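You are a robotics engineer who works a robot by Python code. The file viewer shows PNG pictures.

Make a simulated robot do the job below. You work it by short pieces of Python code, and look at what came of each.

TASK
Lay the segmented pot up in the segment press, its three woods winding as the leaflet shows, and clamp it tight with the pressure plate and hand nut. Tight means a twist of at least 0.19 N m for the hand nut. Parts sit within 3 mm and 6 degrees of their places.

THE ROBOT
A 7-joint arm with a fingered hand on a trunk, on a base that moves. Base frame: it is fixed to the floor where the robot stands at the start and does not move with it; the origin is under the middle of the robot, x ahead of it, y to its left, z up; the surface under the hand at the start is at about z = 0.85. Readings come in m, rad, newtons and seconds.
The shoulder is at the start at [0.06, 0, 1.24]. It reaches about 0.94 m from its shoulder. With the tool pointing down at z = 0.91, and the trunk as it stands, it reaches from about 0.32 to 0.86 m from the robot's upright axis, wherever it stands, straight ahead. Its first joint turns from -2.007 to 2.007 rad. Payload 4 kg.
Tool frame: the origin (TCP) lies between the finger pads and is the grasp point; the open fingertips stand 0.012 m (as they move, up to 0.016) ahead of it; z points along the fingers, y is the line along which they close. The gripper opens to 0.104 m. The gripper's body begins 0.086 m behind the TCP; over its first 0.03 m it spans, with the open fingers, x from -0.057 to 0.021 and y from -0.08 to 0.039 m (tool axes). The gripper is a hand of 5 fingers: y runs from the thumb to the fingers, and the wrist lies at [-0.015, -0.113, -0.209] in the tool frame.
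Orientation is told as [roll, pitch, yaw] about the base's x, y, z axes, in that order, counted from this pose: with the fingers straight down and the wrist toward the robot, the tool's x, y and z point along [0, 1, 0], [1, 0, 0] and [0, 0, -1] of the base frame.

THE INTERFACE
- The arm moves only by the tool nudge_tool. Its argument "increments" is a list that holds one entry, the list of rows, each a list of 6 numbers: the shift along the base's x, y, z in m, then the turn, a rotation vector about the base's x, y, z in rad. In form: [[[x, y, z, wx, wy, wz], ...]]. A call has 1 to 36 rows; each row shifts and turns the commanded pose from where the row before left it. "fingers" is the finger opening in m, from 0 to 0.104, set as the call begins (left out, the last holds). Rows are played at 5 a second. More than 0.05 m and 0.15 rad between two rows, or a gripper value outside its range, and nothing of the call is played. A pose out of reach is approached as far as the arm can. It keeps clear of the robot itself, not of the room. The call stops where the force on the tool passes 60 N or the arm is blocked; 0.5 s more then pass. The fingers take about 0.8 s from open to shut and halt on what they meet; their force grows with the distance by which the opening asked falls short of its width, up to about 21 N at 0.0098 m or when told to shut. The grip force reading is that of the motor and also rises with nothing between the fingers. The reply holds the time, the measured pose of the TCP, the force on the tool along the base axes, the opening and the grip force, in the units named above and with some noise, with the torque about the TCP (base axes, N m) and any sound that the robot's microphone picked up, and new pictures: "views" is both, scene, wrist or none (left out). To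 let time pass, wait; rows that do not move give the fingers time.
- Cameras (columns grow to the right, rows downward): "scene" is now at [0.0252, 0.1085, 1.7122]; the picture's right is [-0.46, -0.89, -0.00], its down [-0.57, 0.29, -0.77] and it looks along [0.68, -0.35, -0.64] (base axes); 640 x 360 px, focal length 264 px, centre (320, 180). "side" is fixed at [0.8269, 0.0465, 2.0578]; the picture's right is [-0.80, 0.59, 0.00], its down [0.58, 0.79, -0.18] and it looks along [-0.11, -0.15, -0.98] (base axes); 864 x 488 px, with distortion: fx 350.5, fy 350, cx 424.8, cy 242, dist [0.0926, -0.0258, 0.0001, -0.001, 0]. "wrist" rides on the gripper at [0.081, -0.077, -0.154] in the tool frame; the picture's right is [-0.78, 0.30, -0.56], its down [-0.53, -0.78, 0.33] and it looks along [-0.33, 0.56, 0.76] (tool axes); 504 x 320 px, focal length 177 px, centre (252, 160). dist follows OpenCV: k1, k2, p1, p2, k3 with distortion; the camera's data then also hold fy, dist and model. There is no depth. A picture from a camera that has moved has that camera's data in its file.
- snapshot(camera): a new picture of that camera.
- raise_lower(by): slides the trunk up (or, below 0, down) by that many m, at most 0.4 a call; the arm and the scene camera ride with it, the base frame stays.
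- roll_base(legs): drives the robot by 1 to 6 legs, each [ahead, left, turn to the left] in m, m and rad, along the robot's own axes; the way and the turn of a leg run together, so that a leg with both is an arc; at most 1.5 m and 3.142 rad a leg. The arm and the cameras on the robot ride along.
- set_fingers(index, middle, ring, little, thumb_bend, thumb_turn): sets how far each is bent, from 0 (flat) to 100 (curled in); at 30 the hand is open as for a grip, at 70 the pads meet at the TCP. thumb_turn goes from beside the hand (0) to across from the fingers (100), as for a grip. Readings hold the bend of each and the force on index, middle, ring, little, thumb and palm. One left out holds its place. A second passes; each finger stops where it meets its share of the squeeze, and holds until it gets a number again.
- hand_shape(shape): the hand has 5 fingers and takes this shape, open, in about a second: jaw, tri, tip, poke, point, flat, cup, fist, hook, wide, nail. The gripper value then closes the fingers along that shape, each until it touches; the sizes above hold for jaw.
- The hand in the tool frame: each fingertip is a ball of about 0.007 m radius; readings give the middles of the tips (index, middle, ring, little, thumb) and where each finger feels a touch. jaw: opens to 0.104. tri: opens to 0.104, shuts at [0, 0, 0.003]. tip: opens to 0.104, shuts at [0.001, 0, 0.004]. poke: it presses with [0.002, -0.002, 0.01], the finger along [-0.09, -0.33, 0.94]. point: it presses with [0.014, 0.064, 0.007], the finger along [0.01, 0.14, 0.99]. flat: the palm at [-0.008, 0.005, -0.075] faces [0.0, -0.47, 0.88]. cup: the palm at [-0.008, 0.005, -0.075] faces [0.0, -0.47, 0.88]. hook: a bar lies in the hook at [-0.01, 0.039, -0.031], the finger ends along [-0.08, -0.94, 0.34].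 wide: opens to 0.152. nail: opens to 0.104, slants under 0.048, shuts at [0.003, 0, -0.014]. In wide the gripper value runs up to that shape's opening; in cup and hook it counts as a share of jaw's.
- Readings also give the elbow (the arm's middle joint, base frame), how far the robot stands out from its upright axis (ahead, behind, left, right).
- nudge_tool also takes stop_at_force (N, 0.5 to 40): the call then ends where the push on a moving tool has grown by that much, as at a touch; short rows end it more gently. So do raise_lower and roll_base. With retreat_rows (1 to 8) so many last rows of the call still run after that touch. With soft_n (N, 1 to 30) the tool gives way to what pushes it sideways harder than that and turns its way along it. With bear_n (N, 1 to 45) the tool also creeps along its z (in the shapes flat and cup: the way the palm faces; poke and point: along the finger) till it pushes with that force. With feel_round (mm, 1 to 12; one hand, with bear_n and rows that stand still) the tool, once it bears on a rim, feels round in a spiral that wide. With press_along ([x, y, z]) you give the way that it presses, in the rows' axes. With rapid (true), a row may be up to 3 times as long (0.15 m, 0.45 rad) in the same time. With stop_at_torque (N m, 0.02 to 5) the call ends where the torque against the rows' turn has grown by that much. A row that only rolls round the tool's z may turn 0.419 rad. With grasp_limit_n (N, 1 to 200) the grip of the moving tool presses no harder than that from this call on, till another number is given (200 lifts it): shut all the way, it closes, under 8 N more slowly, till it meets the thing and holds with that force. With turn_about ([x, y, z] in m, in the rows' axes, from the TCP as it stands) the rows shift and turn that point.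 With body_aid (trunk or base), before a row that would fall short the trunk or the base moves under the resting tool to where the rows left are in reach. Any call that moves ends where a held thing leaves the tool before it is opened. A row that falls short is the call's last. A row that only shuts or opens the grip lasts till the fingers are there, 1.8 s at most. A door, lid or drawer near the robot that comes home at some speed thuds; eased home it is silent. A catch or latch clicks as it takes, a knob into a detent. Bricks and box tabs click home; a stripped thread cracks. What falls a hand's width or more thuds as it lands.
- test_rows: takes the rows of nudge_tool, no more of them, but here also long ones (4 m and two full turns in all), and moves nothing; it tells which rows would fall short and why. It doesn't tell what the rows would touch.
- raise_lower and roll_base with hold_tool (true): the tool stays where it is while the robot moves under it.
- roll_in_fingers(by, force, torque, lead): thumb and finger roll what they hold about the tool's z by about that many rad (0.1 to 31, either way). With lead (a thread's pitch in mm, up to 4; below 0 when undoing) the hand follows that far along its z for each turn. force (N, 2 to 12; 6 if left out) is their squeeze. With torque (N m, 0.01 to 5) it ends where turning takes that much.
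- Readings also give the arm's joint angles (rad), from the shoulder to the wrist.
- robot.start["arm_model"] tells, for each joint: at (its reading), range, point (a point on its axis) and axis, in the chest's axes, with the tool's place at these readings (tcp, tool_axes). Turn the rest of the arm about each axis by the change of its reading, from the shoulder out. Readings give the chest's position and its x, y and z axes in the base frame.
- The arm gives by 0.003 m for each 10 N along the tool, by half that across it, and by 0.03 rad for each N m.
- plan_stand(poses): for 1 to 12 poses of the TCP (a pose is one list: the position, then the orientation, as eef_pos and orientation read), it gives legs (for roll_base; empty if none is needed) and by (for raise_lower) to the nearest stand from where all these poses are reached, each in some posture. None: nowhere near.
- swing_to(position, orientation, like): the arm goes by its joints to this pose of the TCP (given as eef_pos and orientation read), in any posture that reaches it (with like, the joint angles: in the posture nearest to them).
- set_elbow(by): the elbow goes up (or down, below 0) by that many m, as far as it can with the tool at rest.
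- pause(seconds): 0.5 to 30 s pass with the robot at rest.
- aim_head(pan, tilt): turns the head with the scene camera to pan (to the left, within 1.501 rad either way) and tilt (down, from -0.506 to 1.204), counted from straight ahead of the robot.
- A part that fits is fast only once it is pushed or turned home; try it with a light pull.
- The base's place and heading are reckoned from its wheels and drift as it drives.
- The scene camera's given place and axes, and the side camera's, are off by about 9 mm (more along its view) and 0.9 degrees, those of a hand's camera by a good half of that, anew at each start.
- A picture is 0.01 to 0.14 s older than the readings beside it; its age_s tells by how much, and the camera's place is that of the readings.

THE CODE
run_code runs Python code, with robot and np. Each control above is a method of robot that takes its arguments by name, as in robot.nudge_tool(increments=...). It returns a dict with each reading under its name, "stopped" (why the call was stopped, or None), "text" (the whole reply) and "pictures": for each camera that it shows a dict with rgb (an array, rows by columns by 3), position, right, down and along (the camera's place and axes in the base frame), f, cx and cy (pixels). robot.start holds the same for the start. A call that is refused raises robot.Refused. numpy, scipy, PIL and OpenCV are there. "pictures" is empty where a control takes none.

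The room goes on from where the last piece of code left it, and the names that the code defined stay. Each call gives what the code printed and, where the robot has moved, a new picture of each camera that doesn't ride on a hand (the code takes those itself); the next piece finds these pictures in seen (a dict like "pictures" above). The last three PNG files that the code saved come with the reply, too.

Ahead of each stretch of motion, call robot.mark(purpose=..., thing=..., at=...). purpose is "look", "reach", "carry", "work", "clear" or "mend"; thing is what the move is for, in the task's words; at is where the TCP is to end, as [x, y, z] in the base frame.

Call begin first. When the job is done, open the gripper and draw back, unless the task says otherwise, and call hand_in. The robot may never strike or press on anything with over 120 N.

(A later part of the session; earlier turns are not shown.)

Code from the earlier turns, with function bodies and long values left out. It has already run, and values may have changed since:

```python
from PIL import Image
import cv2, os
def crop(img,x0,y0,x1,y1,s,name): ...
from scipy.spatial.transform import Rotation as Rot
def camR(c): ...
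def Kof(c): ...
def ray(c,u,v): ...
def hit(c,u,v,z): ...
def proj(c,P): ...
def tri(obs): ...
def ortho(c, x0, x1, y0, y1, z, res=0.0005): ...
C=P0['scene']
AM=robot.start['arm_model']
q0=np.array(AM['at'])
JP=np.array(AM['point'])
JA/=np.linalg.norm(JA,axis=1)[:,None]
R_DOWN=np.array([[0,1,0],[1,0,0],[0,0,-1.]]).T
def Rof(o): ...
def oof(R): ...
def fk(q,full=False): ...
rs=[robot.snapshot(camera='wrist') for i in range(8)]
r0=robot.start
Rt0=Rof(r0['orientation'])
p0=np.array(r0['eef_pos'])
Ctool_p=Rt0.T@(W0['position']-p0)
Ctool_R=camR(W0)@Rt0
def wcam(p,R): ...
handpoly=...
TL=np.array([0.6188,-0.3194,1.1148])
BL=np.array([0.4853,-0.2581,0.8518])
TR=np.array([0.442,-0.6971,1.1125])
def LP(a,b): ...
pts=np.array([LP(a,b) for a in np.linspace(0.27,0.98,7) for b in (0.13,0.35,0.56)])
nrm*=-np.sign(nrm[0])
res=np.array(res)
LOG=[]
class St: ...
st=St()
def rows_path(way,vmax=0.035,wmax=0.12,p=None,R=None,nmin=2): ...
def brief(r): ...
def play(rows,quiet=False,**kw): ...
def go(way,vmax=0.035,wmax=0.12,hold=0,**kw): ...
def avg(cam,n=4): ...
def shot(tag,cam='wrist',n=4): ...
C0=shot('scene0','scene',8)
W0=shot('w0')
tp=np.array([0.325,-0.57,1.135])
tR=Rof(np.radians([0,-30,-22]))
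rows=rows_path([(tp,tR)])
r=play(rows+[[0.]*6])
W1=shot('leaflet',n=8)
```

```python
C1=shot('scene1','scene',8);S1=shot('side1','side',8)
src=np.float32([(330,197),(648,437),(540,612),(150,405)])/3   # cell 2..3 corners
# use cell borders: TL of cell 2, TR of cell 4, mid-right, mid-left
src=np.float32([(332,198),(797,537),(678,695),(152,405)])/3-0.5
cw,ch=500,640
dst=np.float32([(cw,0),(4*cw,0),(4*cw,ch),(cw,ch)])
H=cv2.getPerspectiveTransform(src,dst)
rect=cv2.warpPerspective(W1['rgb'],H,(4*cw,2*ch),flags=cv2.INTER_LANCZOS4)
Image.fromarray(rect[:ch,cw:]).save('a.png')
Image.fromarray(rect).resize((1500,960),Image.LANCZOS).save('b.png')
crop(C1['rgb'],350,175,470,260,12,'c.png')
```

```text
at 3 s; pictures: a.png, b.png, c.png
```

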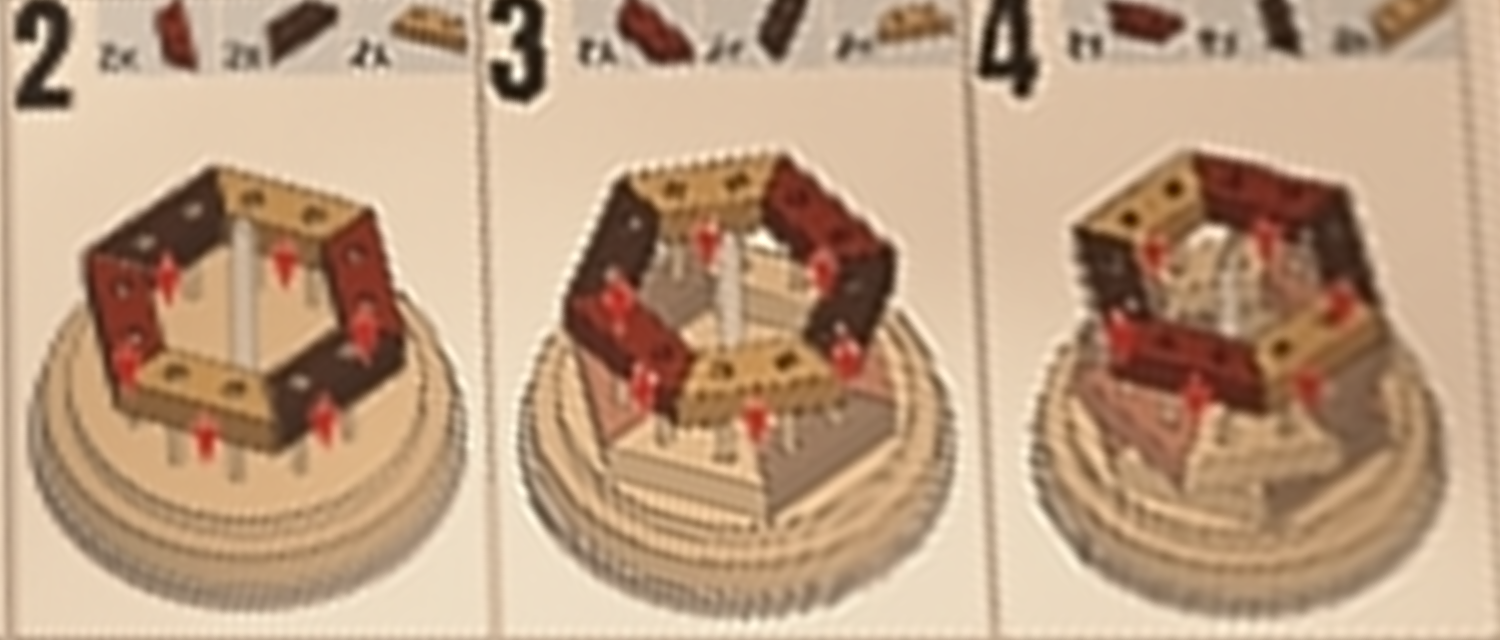

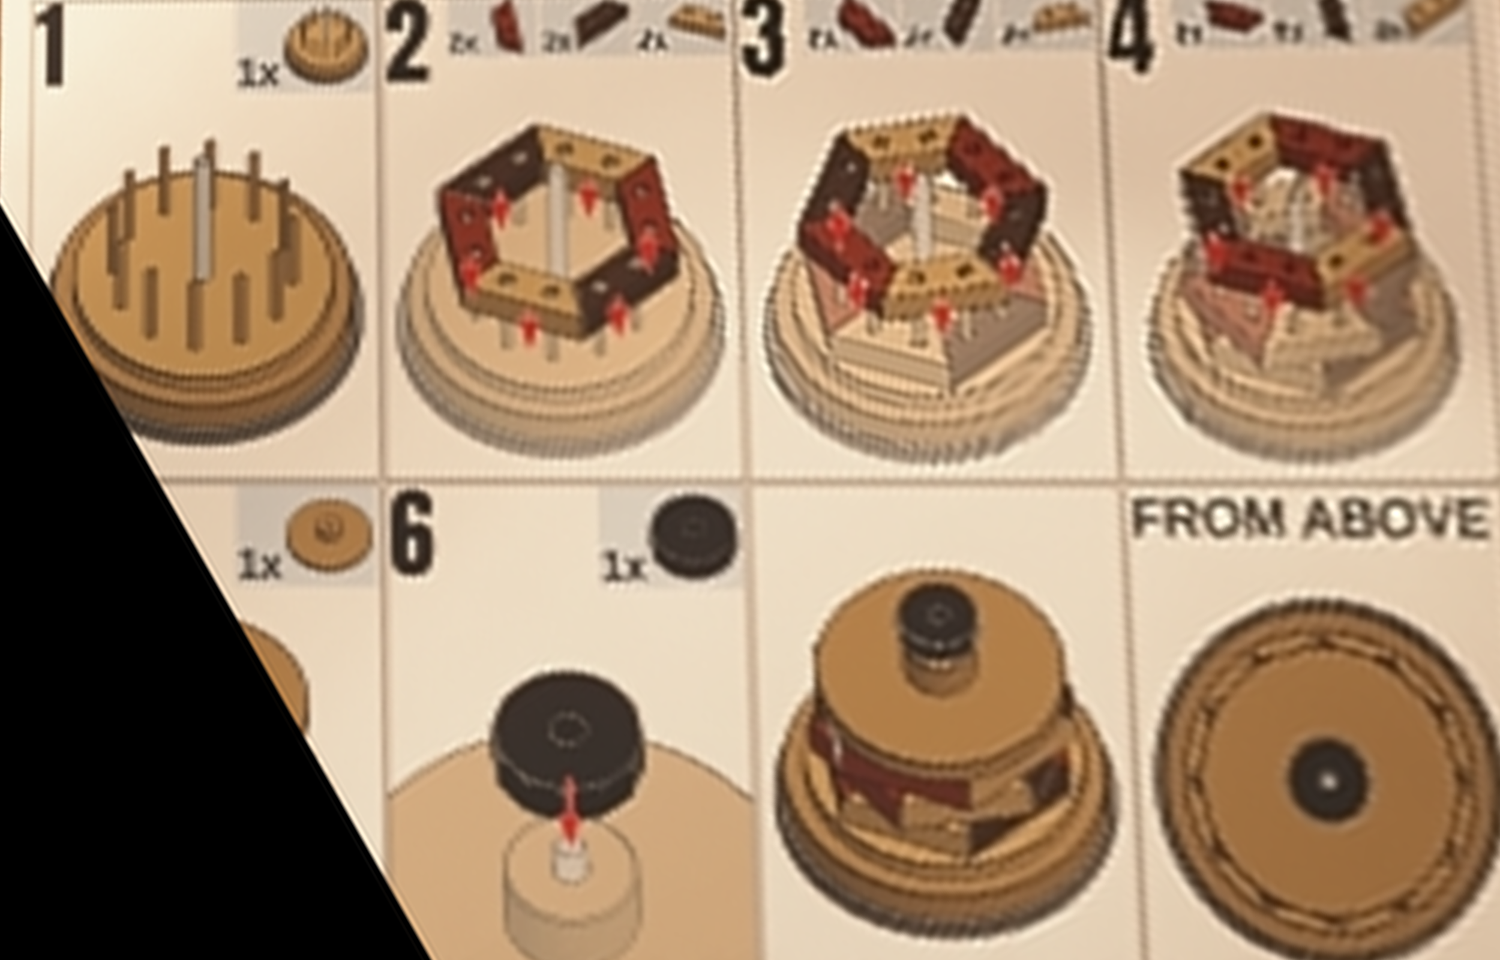

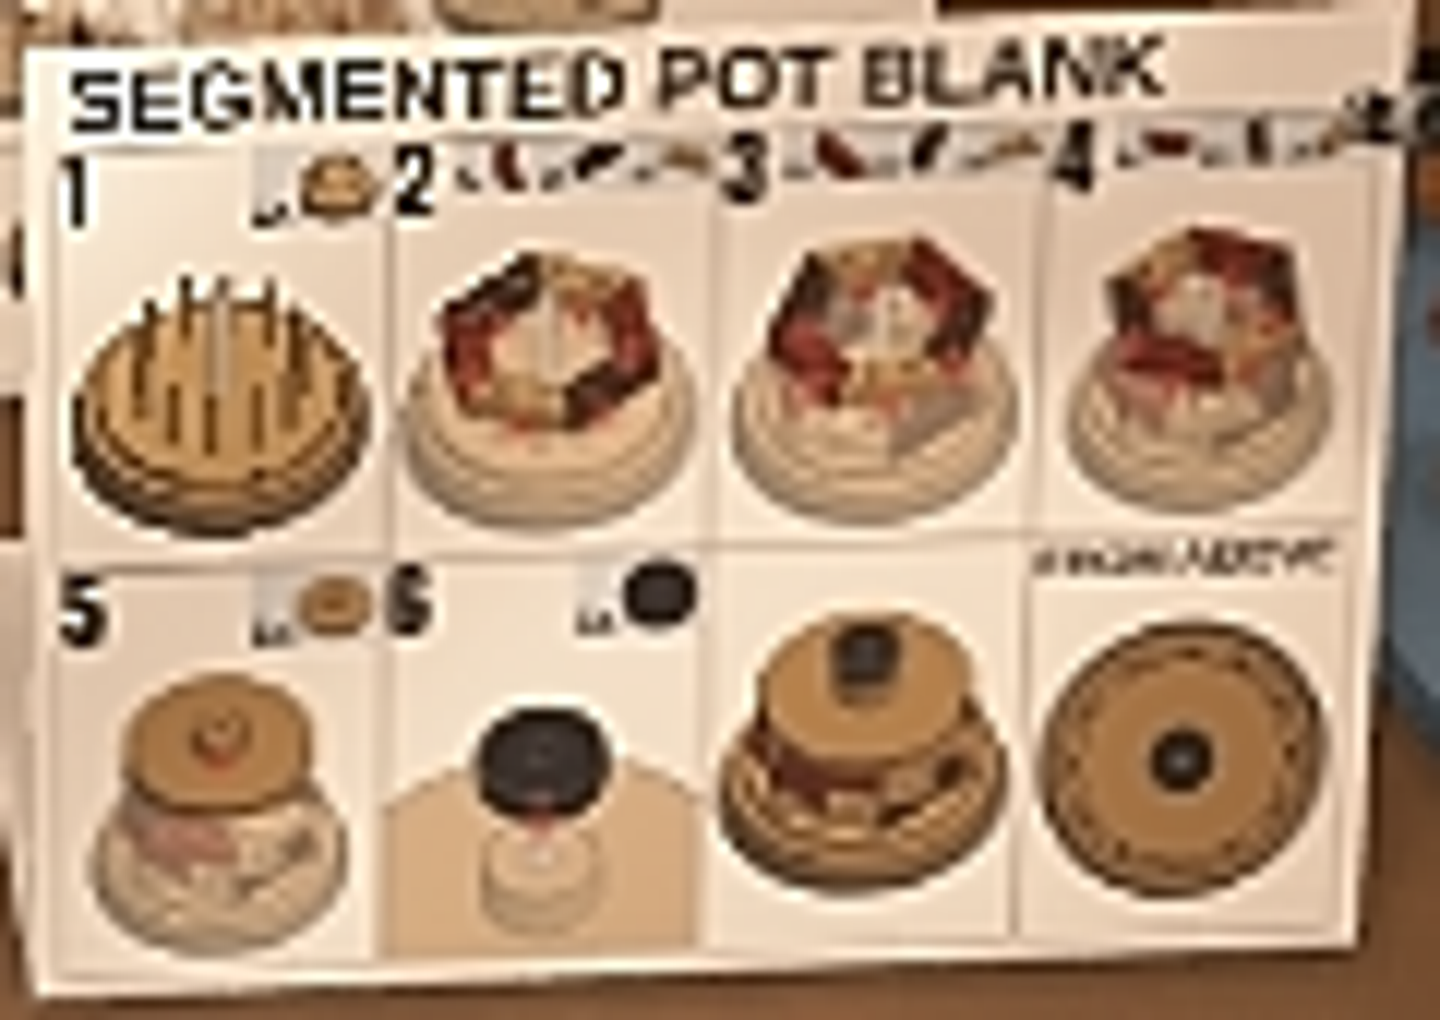

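```python
from PIL import ImageDraw
O=ortho(S1,0.5,1.1,-0.35,0.38,0.875,0.0005)
Image.fromarray(O).save('a.png')
print('leg foot',tri([(W0,580/4,826/4),(C0,1012/3,250+315/3)]))
print('leg top',tri([(W0,625/4,700/4),(C0,1025/3,250+118/3)]))
print('dark disc shelf', tri([(W0,490/4,690/4),(C0,885/3,250+300/3)]))
print('metal plate corner', tri([(W0,362/4,570/4),(C0,778/3,250+330/3)]))
crop(C1['rgb'],200,270,440,360,6,'b.png')
```

```text
leg foot (array([ 0.4653, -0.2261, -0.0937]), [array([-0.2,  1.4]), array([-1.2, -1. ])])
leg top (array([ 0.4356, -0.1975,  0.745 ]), [array([ 0.2, -0.8]), array([0.4, 0.4])])
dark disc shelf (array([ 0.5726, -0.0086, -0.0005]), [array([-0.3,  0.8]), array([-0.6, -0.8])])
metal plate corner (array([0.599 , 0.1844, 0.0984]), [array([-1.9,  3.2]), array([-1.7, -3.6])])
at 3 s; pictures: a.png, b.png
```

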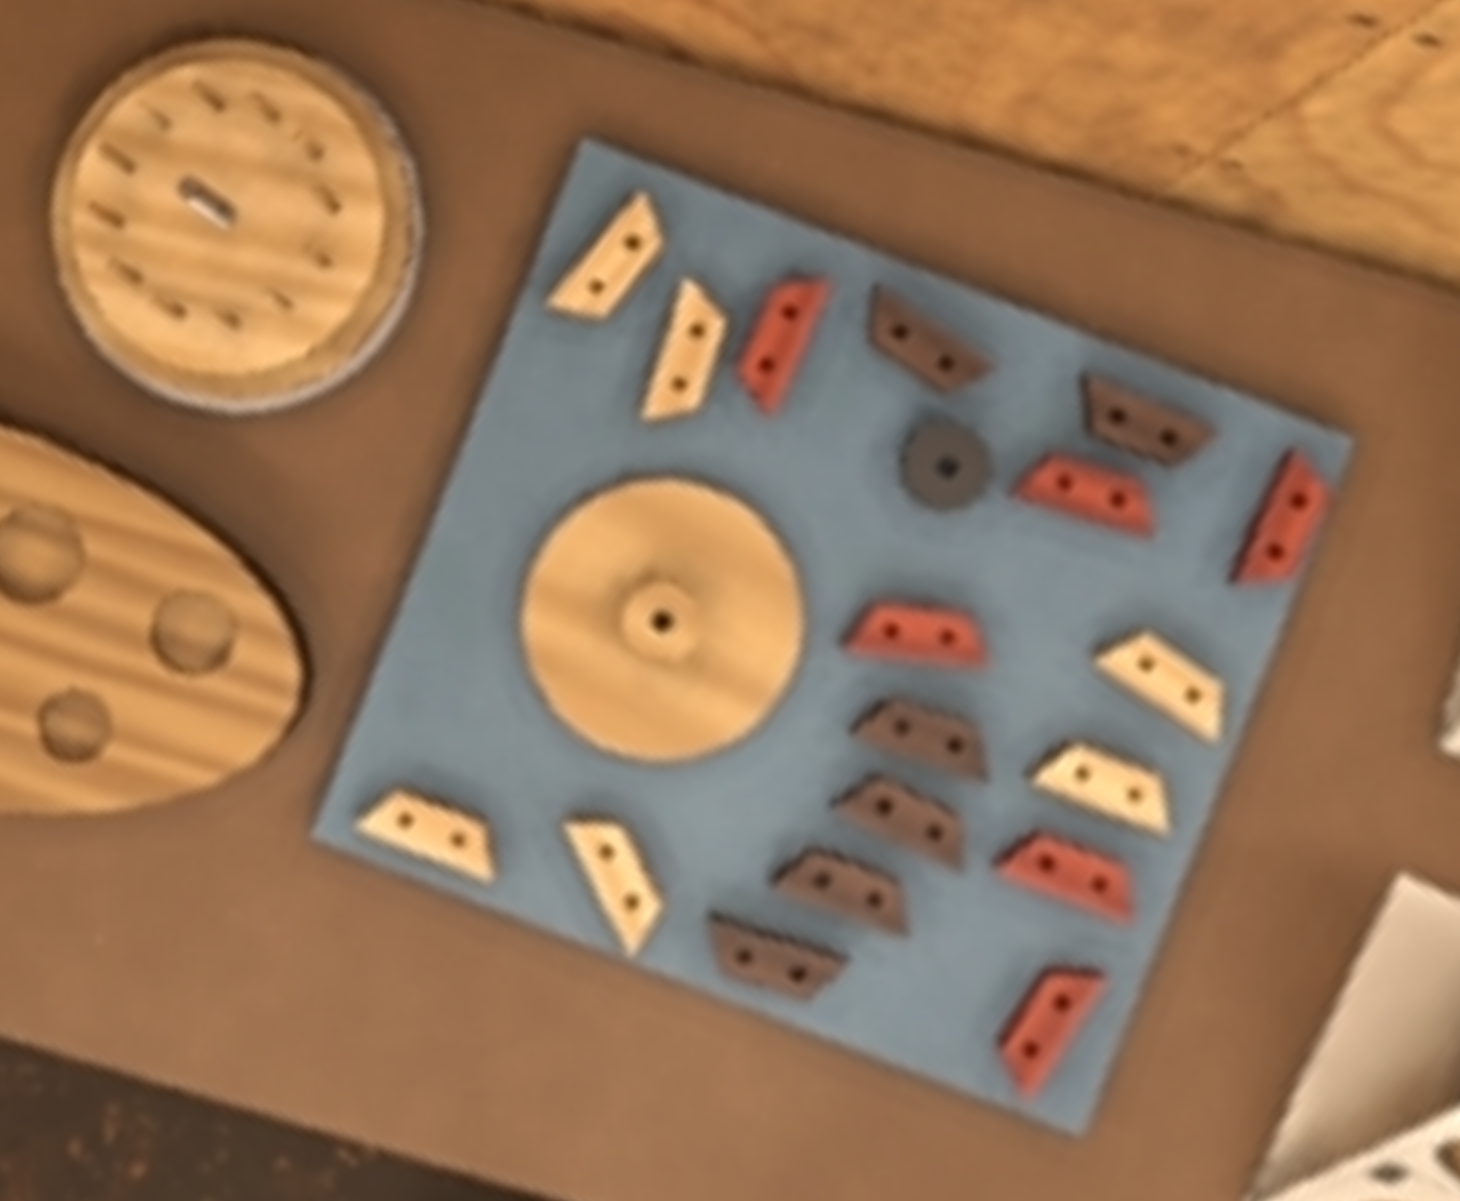

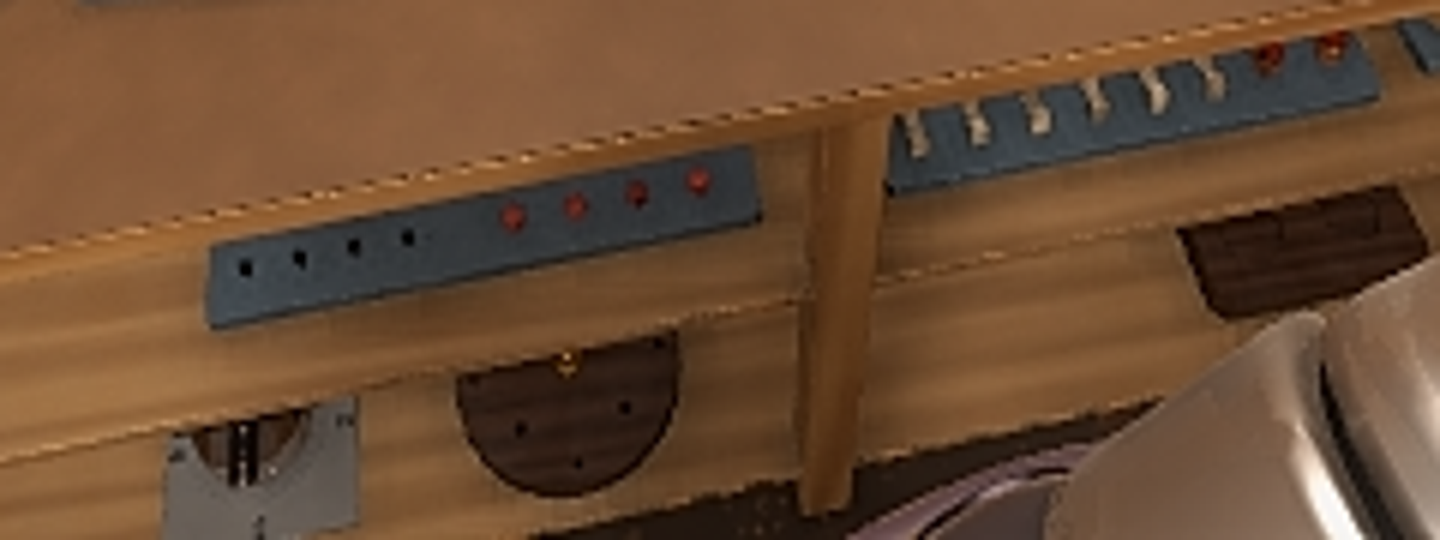

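```python
raw={'L1':((632,242),(597,287),(-1,-1)),'L2':((697,329),(679,383),(-1,0)),'R1':((790,313),(767,364),(1,0)),'D1':((900,330),(946,362),(0,-1)),
'D2':((1118,414),(1168,438),(0,-1)),'R2':((1064,482),(1118,498),(0,1)),'R3':((1298,500),(1275,551),(-1,0)),'R4':((891,630),(947,636),(0,1)),
'L3':((1146,663),(1193,694),(0,1)),'D3':((901,726),(955,744),(0,1)),'L4':((1082,773),(1135,793),(0,1)),'D4':((884,805),(935,831),(0,1)),
'R5':((1047,862),(1099,884),(0,1)),'D5':((823,879),(874,899),(0,1)),'D6':((744,956),(797,973),(0,-1)),'R6':((1062,1002),(1031,1048),(1,0)),
'L5':((405,820),(457,839),(0,1)),'L6':((606,851),(632,902),(-1,0))}
o2w=lambda c,r:np.array([1.1-r*0.0005,0.38-c*0.0005])
SEG={}
U=np.array([0.959,-0.284]);V=np.array([0.284,0.959]);hd=np.arctan2(U[1],U[0])
for k,(a,b,d) in raw.items():
    A,B=o2w(*a),o2w(*b);t=(B-A)/np.linalg.norm(B-A);n=np.array([-t[1],t[0]])
    if n@np.array([-d[1],-d[0]])<0:n=-n
    SEG[k]=np.array([*(A+B)/2,np.arctan2(n[1],n[0])])
    print(k,SEG[k][:2],'u,v %.3f %.3f'%(SEG[k][:2]@U,SEG[k][:2]@V),'n rel %.0f'%((np.degrees(SEG[k][2]-hd)+180)%360-180),'%.4f'%np.linalg.norm(A-B))
# shelf fronts: lines parallel to the table edge, from two cameras
def line_uz(c,u,v):
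    r=ray(c,u,v);o=c['position'];return np.array([o[:2]@U,o[2]]),np.array([r[:2]@U,r[2]])
def isect(a,b):
    t=np.linalg.solve(np.c_[a[1],-b[1]],b[0]-a[0]);return a[0]+t[0]*a[1]
print('lower shelf',isect(line_uz(C1,200+780/6,270+485/6),line_uz(W0,562/4,795/4)))
print('upper shelf',isect(line_uz(C1,200+790/6,270+300/6),line_uz(W0,585/4,735/4)))
f=hit(C1,200+828/6,270+514/6,0);print('foot',f,f[:2]@U,f[:2]@V);f=hit(W0,572/4,820/4,0);print(f,f[:2]@U,f[:2]@V)
for z in (0.1,0.15,0.2):
    print(z,hit(C1,200+780/6,270+485/6,z)[:2]@U,hit(W0,562/4,795/4,z)[:2]@U)
for p in [(33,345),(200,313),(400,277)]: print(hit(C,*p,0.85)[:2]@U)
for p in [(0,72),(345,405),(660,718),(1000,1040)]: print(hit(W0,p[0]/4,p[1]/4,0.85)[:2]@U)
```

```text
L1 [0.9678 0.0728] u,v 0.907 0.345 n rel 69 0.0285
L2 [0.922 0.036] u,v 0.874 0.296 n rel 88 0.0285
R1 [ 0.9308 -0.0093] u,v 0.895 0.255 n rel -98 0.0280
D1 [ 0.927  -0.0815] u,v 0.912 0.185 n rel -18 0.0280
D2 [ 0.887  -0.1915] u,v 0.905 0.068 n rel -9 0.0277
R2 [ 0.855  -0.1655] u,v 0.867 0.084 n rel 180 0.0282
R3 [ 0.8373 -0.2633] u,v 0.878 -0.015 n rel 82 0.0280
R4 [ 0.7835 -0.0795] u,v 0.774 0.146 n rel -170 0.0282
L3 [ 0.7608 -0.2048] u,v 0.788 0.020 n rel 163 0.0282
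D3 [ 0.7325 -0.084 ] u,v 0.726 0.127 n rel 178 0.0285
L4 [ 0.7085 -0.1743] u,v 0.729 0.034 n rel 176 0.0283
D4 [ 0.691  -0.0748] u,v 0.684 0.125 n rel 169 0.0286
R5 [ 0.6635 -0.1565] u,v 0.681 0.038 n rel 174 0.0282
D5 [ 0.6555 -0.0443] u,v 0.641 0.144 n rel 175 0.0274
D6 [ 0.6178 -0.0053] u,v 0.594 0.170 n rel -1 0.0278
R6 [ 0.5875 -0.1432] u,v 0.604 0.029 n rel -107 0.0277
L5 [0.6853 0.1645] u,v 0.610 0.352 n rel 176 0.0277
L6 [0.6618 0.0705] u,v 0.615 0.256 n rel 134 0.0286
lower shelf [ 0.5311 -0.0874]
upper shelf [0.5188 0.3762]
foot [ 0.4301 -0.2138  0.    ] 0.47321891097623875 -0.08284668720695933
[ 0.4624 -0.2078  0.    ] 0.5024277630100215 -0.06795940914550581
0.1 0.47510720204862955 0.5026842865712292
0.15 0.4601589327543173 0.49509409516460684
0.2 0.44521066346000493 0.48750390375798447
0.4275077742300857
0.43156991284783863
0.4291014872974104
0.4512886009449432
0.45163192959187454
0.4485501475165511
0.4513041819845046
at 3 s; pictures: none, as the robot has not moved
```

```python
WR=np.array([-0.015,-0.113,-0.209])
print(np.linalg.norm(JP[3]-JP[1]),np.linalg.norm(JP[5]-JP[3]), Rt0.T@(JP[5]-np.array(AM['tcp'])))
PC=np.array([0.988,0.260]);print(PC@U,PC@V)
# pin phase from side ortho
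pins=np.array([(225,108),(280,120),(320,158),(340,210),(330,265),(292,305),(240,325),(185,318),(145,285),(124,224),(135,170),(170,127)])
pw=np.array([o2w(*p) for p in pins]);c=pw.mean(0);ang=np.degrees(np.arctan2(*(pw-c).T[::-1]));print(c,np.linalg.norm(pw-c,axis=1),(ang-np.degrees(hd))%30)
def stretch(xy,z,yaw,bu,bv,sz=1.14):
    s=np.r_[(bu+0.0595)*U+bv*V,sz];w=np.r_[xy,z]+Rof([0,0,yaw])@WR;return np.linalg.norm(w-s)
for bv in (0.30,0.36,0.42,0.48):
    print('bv',bv)
    print('  ',' '.join('%s %d/%d'%(k,1000*stretch(s[:2],0.9,s[2],0.16,bv),1000*stretch(s[:2],0.9,s[2]+np.pi,0.16,bv)) for k,s in SEG.items()))
    out=[]
    for j in range(12):
        th=hd+np.radians(22+15+30*j-180);xy=PC+0.0525*np.array([np.cos(th),np.sin(th)])
        out.append('%d: %d/%d'%(np.degrees(th-hd),1000*stretch(xy,0.93,th,0.16,bv),1000*stretch(xy,0.93,th+np.pi,0.16,bv)))
    print('  ',' '.join(out))
```

```text
0.35006162314655404 0.35004616838354335 [-0.015  -0.1135 -0.2092]
0.873652 0.529932
[0.991  0.2639] [0.0551 0.0545 0.0532 0.0541 0.0543 0.0528 0.0537 0.0553 0.055  0.0542 0.0542 0.0551] [20.2267 20.4602 20.7966 20.6951 20.7965 20.9885 20.6801 21.2629 24.078  19.7152 20.2465 20.8596]
bv 0.3
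   L1 664/732 L2 676/653 R1 680/694 D1 588/816 D2 616/833 R2 786/582 R3 785/689 R4 673/485 L3 743/526 D3 641/435 L4 675/481 D4 606/390 R5 631/437 D5 557/348 D6 298/502 R6 435/529 L5 509/282 L6 498/309
   -143: 746/543 -113: 724/607 -83: 694/692 -52: 662/772 -23: 639/831 7: 630/858 37: 640/848 67: 665/804 97: 697/732 127: 727/647 157: 748/569 187: 755/528
bv 0.36
   L1 673/721 L2 689/645 R1 676/710 D1 601/828 D2 640/852 R2 804/609 R3 819/708 R4 687/511 L3 769/558 D3 659/463 L4 700/517 D4 627/420 R5 658/475 D5 576/380 D6 331/519 R6 460/574 L5 505/279 L6 515/309
   -143: 726/534 -113: 702/603 -83: 671/689 -52: 640/766 -23: 619/820 7: 613/841 37: 626/826 67: 653/777 97: 685/702 127: 714/616 157: 733/542 187: 737/509
bv 0.42
   L1 686/716 L2 707/643 R1 678/730 D1 619/844 D2 670/875 R2 825/639 R3 857/733 R4 705/543 L3 799/595 D3 681/497 L4 730/558 D4 652/455 R5 689/518 D5 600/418 D6 371/543 R6 491/622 L5 508/288 L6 539/321
   -143: 711/530 -113: 685/605 -83: 653/691 -52: 623/765 -23: 604/814 7: 602/829 37: 617/808 67: 645/754 97: 678/676 127: 705/590 157: 722/521 187: 724/497
bv 0.48
   L1 705/716 L2 729/647 R1 685/755 D1 642/864 D2 703/901 R2 850/674 R3 896/761 R4 727/579 L3 832/635 D3 708/536 L4 762/601 D4 682/495 R5 724/564 D5 630/460 D6 415/571 R6 527/671 L5 519/310 L6 567/343
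   -143: 700/534 -113: 673/612 -83: 640/698 -52: 612/769 -23: 595/812 7: 596/820 37: 614/793 67: 644/734 97: 676/654 127: 702/569 157: 716/505 187: 715/491
at 3 s; pictures: none, as the robot has not moved
```

```python
bu,bv=0.172,0.315
B=bu*U+bv*V;print(B,hd)
L5=SEG['L5']
robot.mark(purpose='reach',thing='light segment',at=[float(L5[0]),float(L5[1]),0.875])
rows=rows_path([(np.array([0.36,-0.3,1.17]),Rof(np.radians([0,-15,-12]))),(np.array([0.42,0.03,1.19]),Rof(np.radians([0,0,-4])))],vmax=0.045)
print(robot.test_rows(increments=[rows])['text'])
r=play(rows)
r=robot.hand_shape(shape='tri');st.r=r;print(r['text'])
W2=shot('w2');C2=shot('c2','scene');S2=shot('s2','side')
crop(W2['rgb'],0,0,504,320,3,'a.png')
```

```text
[0.2544 0.2532] -0.2879134268136968
every row is in reach
fingertips at the last pose, as now bent (base frame): [[0.478, 0.031, 1.187], [0.478, 0.014, 1.186], [0.477, -0.003, 1.19], [0.474, -0.018, 1.209], [0.361, 0.033, 1.188]]
t 8.4 pos [0.4209, 0.0299, 1.1913] ori [-0.006, -0.003, -0.073] F [0.3, -0.5, -0.2] T [-0.03, 0.02, -0.04] w 0.1039 gf 0.0 ff [0.0, 0.0, 0.0, 0.0, 0.0, 0.0] stop None
t: 9.3
eef_pos: [0.4209, 0.0299, 1.191]
orientation: [-0.006, -0.003, -0.073]
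contact_force: [0.4, -0.4, -0.7]
torque: [-0.01, -0.06, -0.02]
gripper_width: 0.1024
gripper_force: 0.1
shape: tri
bend: [31.0, 30.0, 92.0, 92.0, 30.0, 97.0]
finger forces: [0.1, 0.1, 0.0, 0.0, 0.0, 0.0]
fingertips: [[0.0077, 0.0571, 0.0031], [-0.0089, 0.0594, 0.0038], [-0.0242, -0.0073, -0.0495], [-0.0364, -0.0093, -0.0563], [0.0003, -0.0592, 0.0017]]
joint angles: [0.583, -0.178, 0.62, 2.276, 0.051, 0.367, 0.094]
elbow: [0.0068, 0.0364, 1.5837]
trunk travel left (down, up): [-0.82, 0.17]
robot x, y, heading: [-0.002, 0.001, 0.005]
stands out: [0.496, 0.276, 0.276, 0.276]
chest position: [0.0004, 0.0009, 1.24]
chest axes: [[1.0, 0.0, -0.0004], [0.0, 1.0, -0.0008], [0.0004, 0.0008, 1.0]]
head pan, tilt: [-0.476, 0.696]
at 9 s; pictures: scene, side, a.png
```

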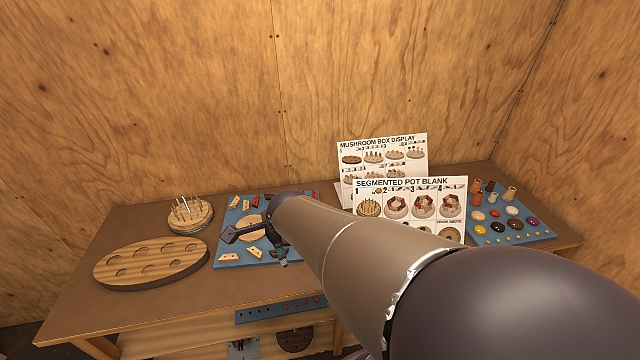

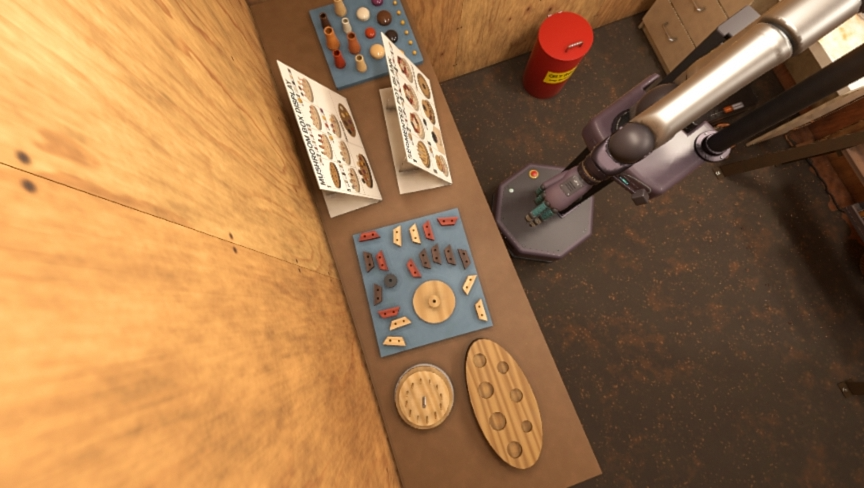

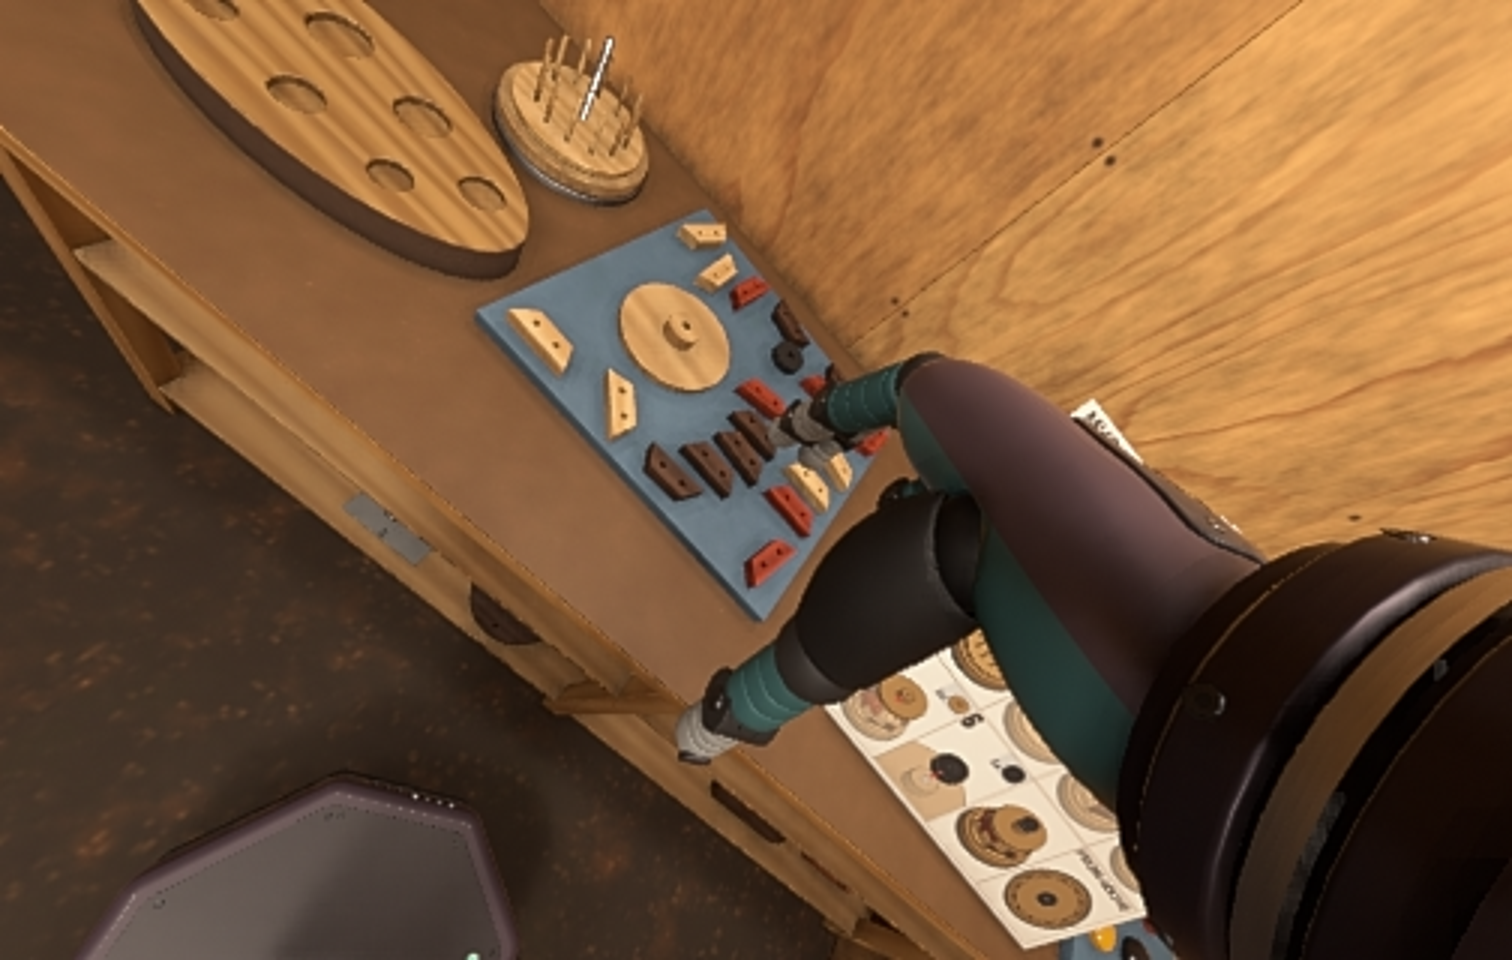

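```python
def leg_to(xy,h,cur):
    d=np.array(xy)-cur[:2];c,s=np.cos(cur[2]),np.sin(cur[2]);d=np.array([c*d[0]+s*d[1],-s*d[0]+c*d[1]]);th=h-cur[2]
    M=np.eye(2) if abs(th)<1e-4 else np.array([[np.sin(th)/th,-(1-np.cos(th))/th],[(1-np.cos(th))/th,np.sin(th)/th]])
    a=np.linalg.solve(M,d);return [float(a[0]),float(a[1]),float(th)]
lg=leg_to((bu-0.06)*U+bv*V,hd,np.array([0,0,0.]));print(lg)
r=robot.roll_base(legs=[lg]);st.r=r;print(r['text'])
st.p=np.array(r['eef_pos']);st.R=Rof(r['orientation'])
W3=shot('w3');S3=shot('s3','side')
crop(W3['rgb'],0,0,504,320,3,'a.png')
b=np.array(r['chest position'][:2]);print(b@U,b@V)
```

```text
[0.15659799516097941, 0.2967478540671244, -0.2879134268136968]
t: 11.8
eef_pos: [0.6119, 0.1848, 1.1907]
orientation: [-0.003, -0.004, -0.36]
contact_force: [0.4, 0.2, -0.7]
torque: [0.0, 0.02, 0.0]
gripper_width: 0.1024
gripper_force: 0.0
shape: tri
bend: [31.0, 30.0, 95.0, 96.0, 30.0, 97.0]
finger forces: [0.0, 0.0, 0.1, 0.1, 0.0, 0.0]
fingertips: [[0.0077, 0.0571, 0.0031], [-0.0089, 0.0594, 0.0038], [-0.0252, -0.0071, -0.0548], [-0.036, -0.0079, -0.0624], [-0.0005, -0.06, 0.002]]
joint angles: [0.583, -0.178, 0.621, 2.274, 0.051, 0.367, 0.096]
elbow: [0.2159, 0.3016, 1.5864]
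trunk travel left (down, up): [-0.82, 0.17]
robot x, y, heading: [0.1984, 0.2737, -0.285]
stands out: [0.497, 0.276, 0.276, 0.276]
chest position: [0.2004, 0.2749, 1.2402]
chest axes: [[0.9593, -0.2824, -0.0005], [0.2824, 0.9593, -0.001], [0.0008, 0.0008, 1.0]]
head pan, tilt: [-0.476, 0.696]
0.11411199999999999 0.32054269999999996
at 12 s; pictures: scene, side, a.png
```

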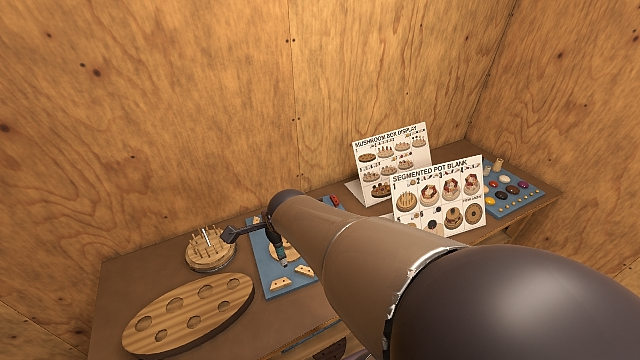

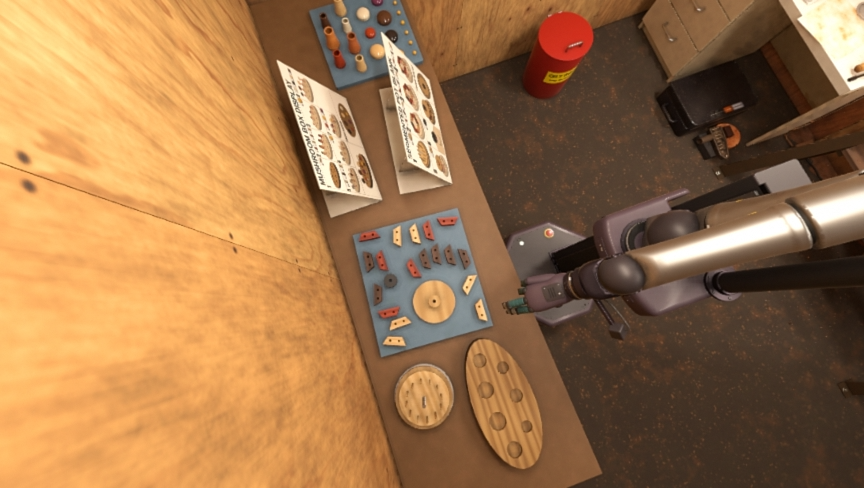

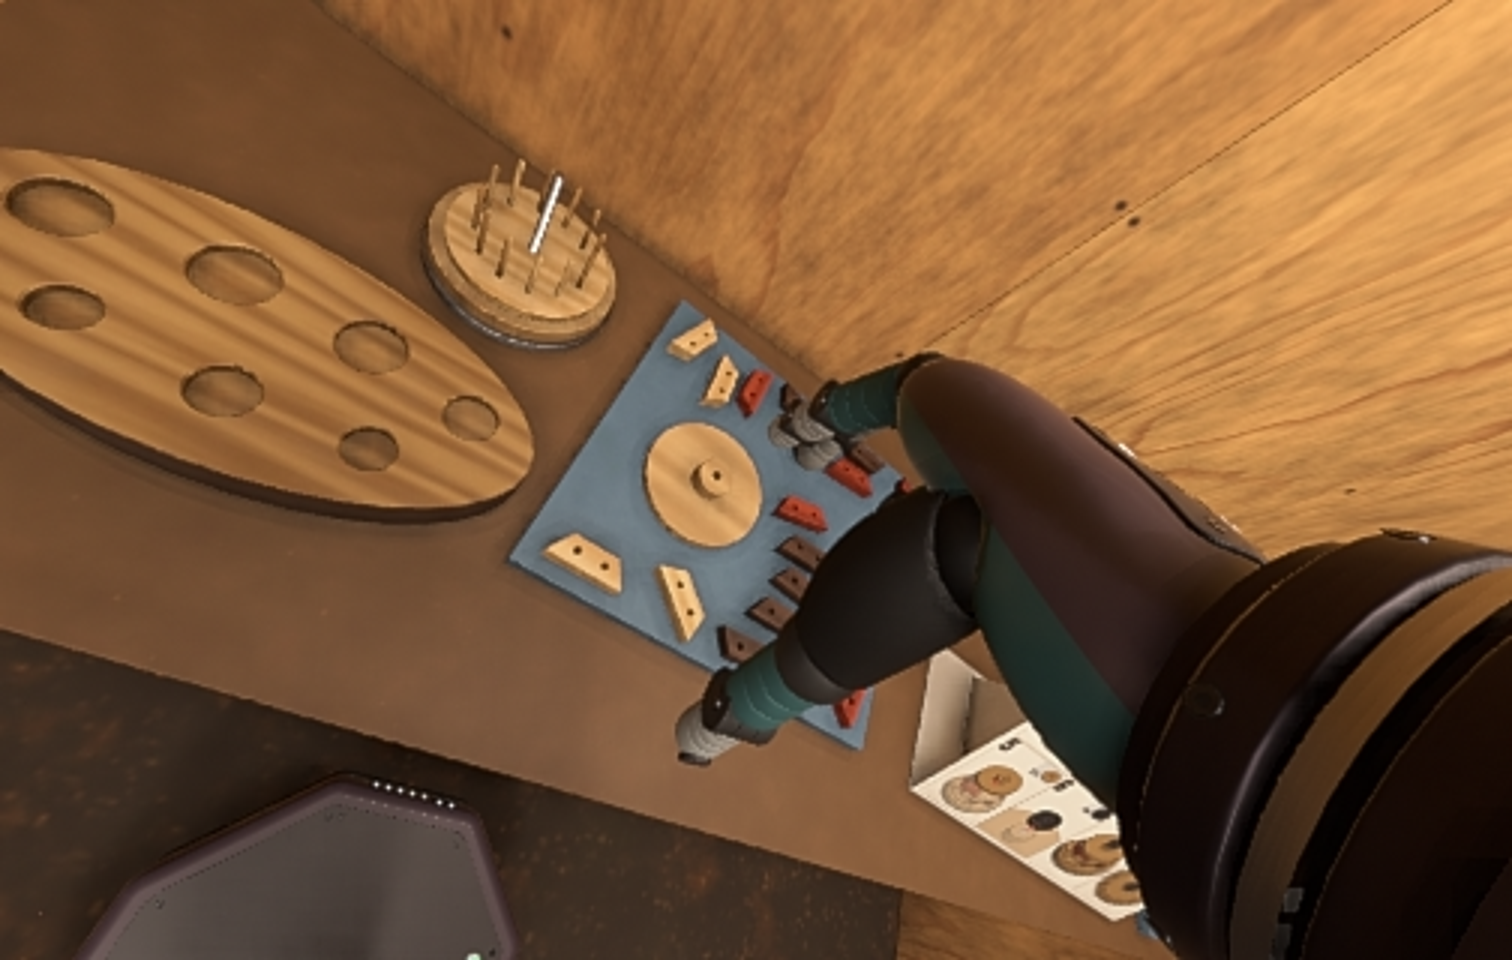

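```python
for p in [(0,630),(500,772),(900,888)]: print('edge',hit(W3,p[0]/3,p[1]/3,0.85)[:2]@U)
for z in (0.0,0.1,0.2): print(z,[round(float(hit(W3,p[0]/3,p[1]/3,z)[:2]@U),3) for p in [(345,770),(480,812)]])
for nm,p,z in [('L5',(591,558),0.875),('rodbot',(535,252),0.89),('plate',(716,475),0.89)]:
    h=hit(W3,p[0]/3,p[1]/3,z);print(nm,h,h[:2]@U,h[:2]@V)
print(tri([(W2,584/3,118/3),(W3,535/3,252/3)]),tri([(W2,609/3,40/3),(W3,558/3,177/3)]),tri([(W2,686/3,325/3),(W3,716/3,475/3)]))
for p in [(76,250),(160,387),(168,413)]:
    print(p,[ (z,round(float(hit(W2,p[0]/3,p[1]/3,z)[:2]@U),3),round(float(hit(W2,p[0]/3,p[1]/3,z)[:2]@V),3)) for z in (0,0.1,0.15,0.5)])
```

```text
edge 0.45286177422917284
edge 0.4521645892068544
edge 0.44901075456081285
0.0 [0.37, 0.358]
0.1 [0.377, 0.366]
0.2 [0.384, 0.374]
L5 [0.6973 0.1495 0.875 ] 0.6262836965823138 0.3414136503648816
rodbot [0.9947 0.2509 0.89  ] 0.882715048469702 0.523086008099316
plate [0.804  0.0325 0.89  ] 0.7618508545485227 0.25950889913149666
(array([1.0065, 0.2496, 0.8778]), [array([-0.1, -0. ]), array([ 0.1, -0.1])]) (array([1.0101, 0.2534, 0.9732]), [array([ 0.1, -0.1]), array([-0.1,  0.1])]) (array([0.8033, 0.0334, 0.8909]), [array([ 0.1, -0. ]), array([-0.1,  0. ])])
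(76, 250) [(0, 0.619, 1.193), (0.1, 0.596, 1.12), (0.15, 0.584, 1.084), (0.5, 0.502, 0.828)]
(160, 387) [(0, 0.524, 0.905), (0.1, 0.508, 0.854), (0.15, 0.5, 0.828), (0.5, 0.442, 0.647)]
(168, 413) [(0, 0.498, 0.857), (0.1, 0.484, 0.809), (0.15, 0.476, 0.785), (0.5, 0.426, 0.616)]
at 12 s; pictures: none, as the robot has not moved
```

```python
r=robot.roll_base(legs=[[0.072,-0.003,0.0]]);st.r=r;brief(r)
st.p=np.array(r['eef_pos']);st.R=Rof(r['orientation'])
W4=shot('w4')
r=robot.raise_lower(by=-0.10);st.r=r;print(r['text'])
st.p=np.array(r['eef_pos']);st.R=Rof(r['orientation'])
W5=shot('w5');S5=shot('s5','side',8);C5=shot('c5','scene',8)
crop(W5['rgb'],0,0,504,320,3,'a.png')
b=np.array(r['chest position'][:2]);print(b@U,b@V)
```

```text
t 13.3 pos [0.6815, 0.1616, 1.19] ori [-0.003, -0.004, -0.36] F [-0.1, -0.9, 0.9] T [0.01, 0.0, 0.0] w 0.1024 gf 0.1 ff [0.0, 0.0, 0.0, 0.0, 0.1, 0.0] stop None
t: 15.2
eef_pos: [0.6808, 0.1608, 1.0909]
orientation: [-0.003, -0.004, -0.36]
contact_force: [-0.4, 0.1, 0.7]
torque: [-0.02, -0.01, 0.01]
gripper_width: 0.1024
gripper_force: 0.1
shape: tri
bend: [31.0, 30.0, 95.0, 96.0, 30.0, 97.0]
finger forces: [0.0, 0.0, 0.0, 0.1, 0.1, 0.1]
fingertips: [[0.0077, 0.0571, 0.0031], [-0.0089, 0.0594, 0.0038], [-0.0252, -0.0071, -0.0548], [-0.036, -0.0079, -0.0624], [-0.0005, -0.06, 0.002]]
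joint angles: [0.583, -0.178, 0.62, 2.274, 0.051, 0.367, 0.094]
elbow: [0.2871, 0.2822, 1.4865]
trunk travel left (down, up): [-0.72, 0.27]
robot x, y, heading: [0.2654, 0.2512, -0.282]
stands out: [0.497, 0.276, 0.276, 0.276]
chest position: [0.2702, 0.2518, 1.1395]
chest axes: [[0.9595, -0.2817, -0.0005], [0.2817, 0.9595, -0.0008], [0.0007, 0.0006, 1.0]]
head pan, tilt: [-0.476, 0.696]
0.18761060000000002 0.318213
at 15 s; pictures: scene, side, a.png
```

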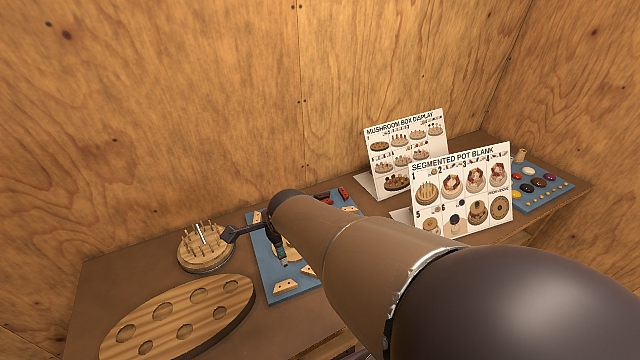

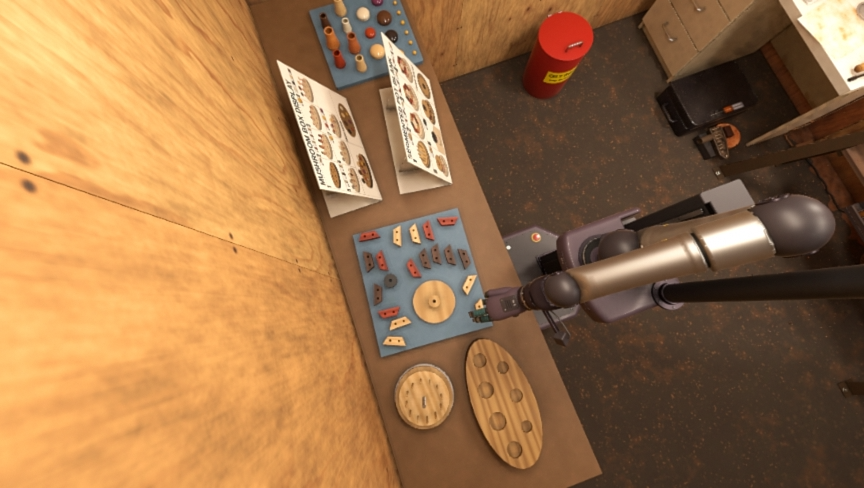

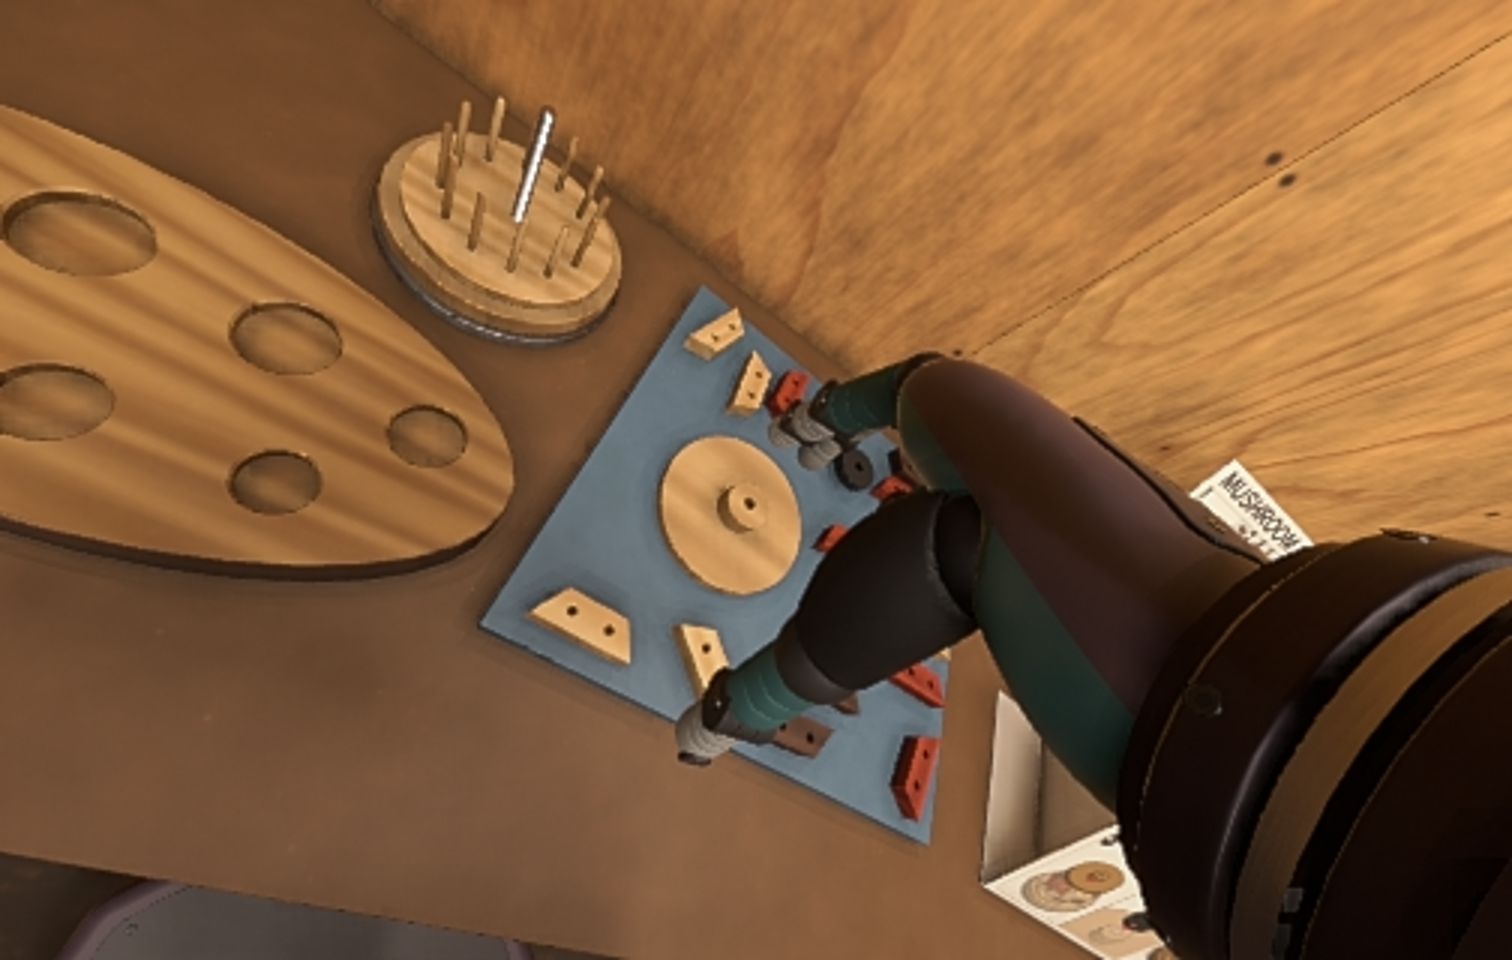

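```python
crop(W5['rgb'],115,22,215,122,11,'a.png')
crop(W5['rgb'],165,135,285,235,10,'b.png')
crop(C5['rgb'],170,212,245,282,14,'c.png')
```

```text
at 15 s; pictures: a.png, b.png, c.png
```

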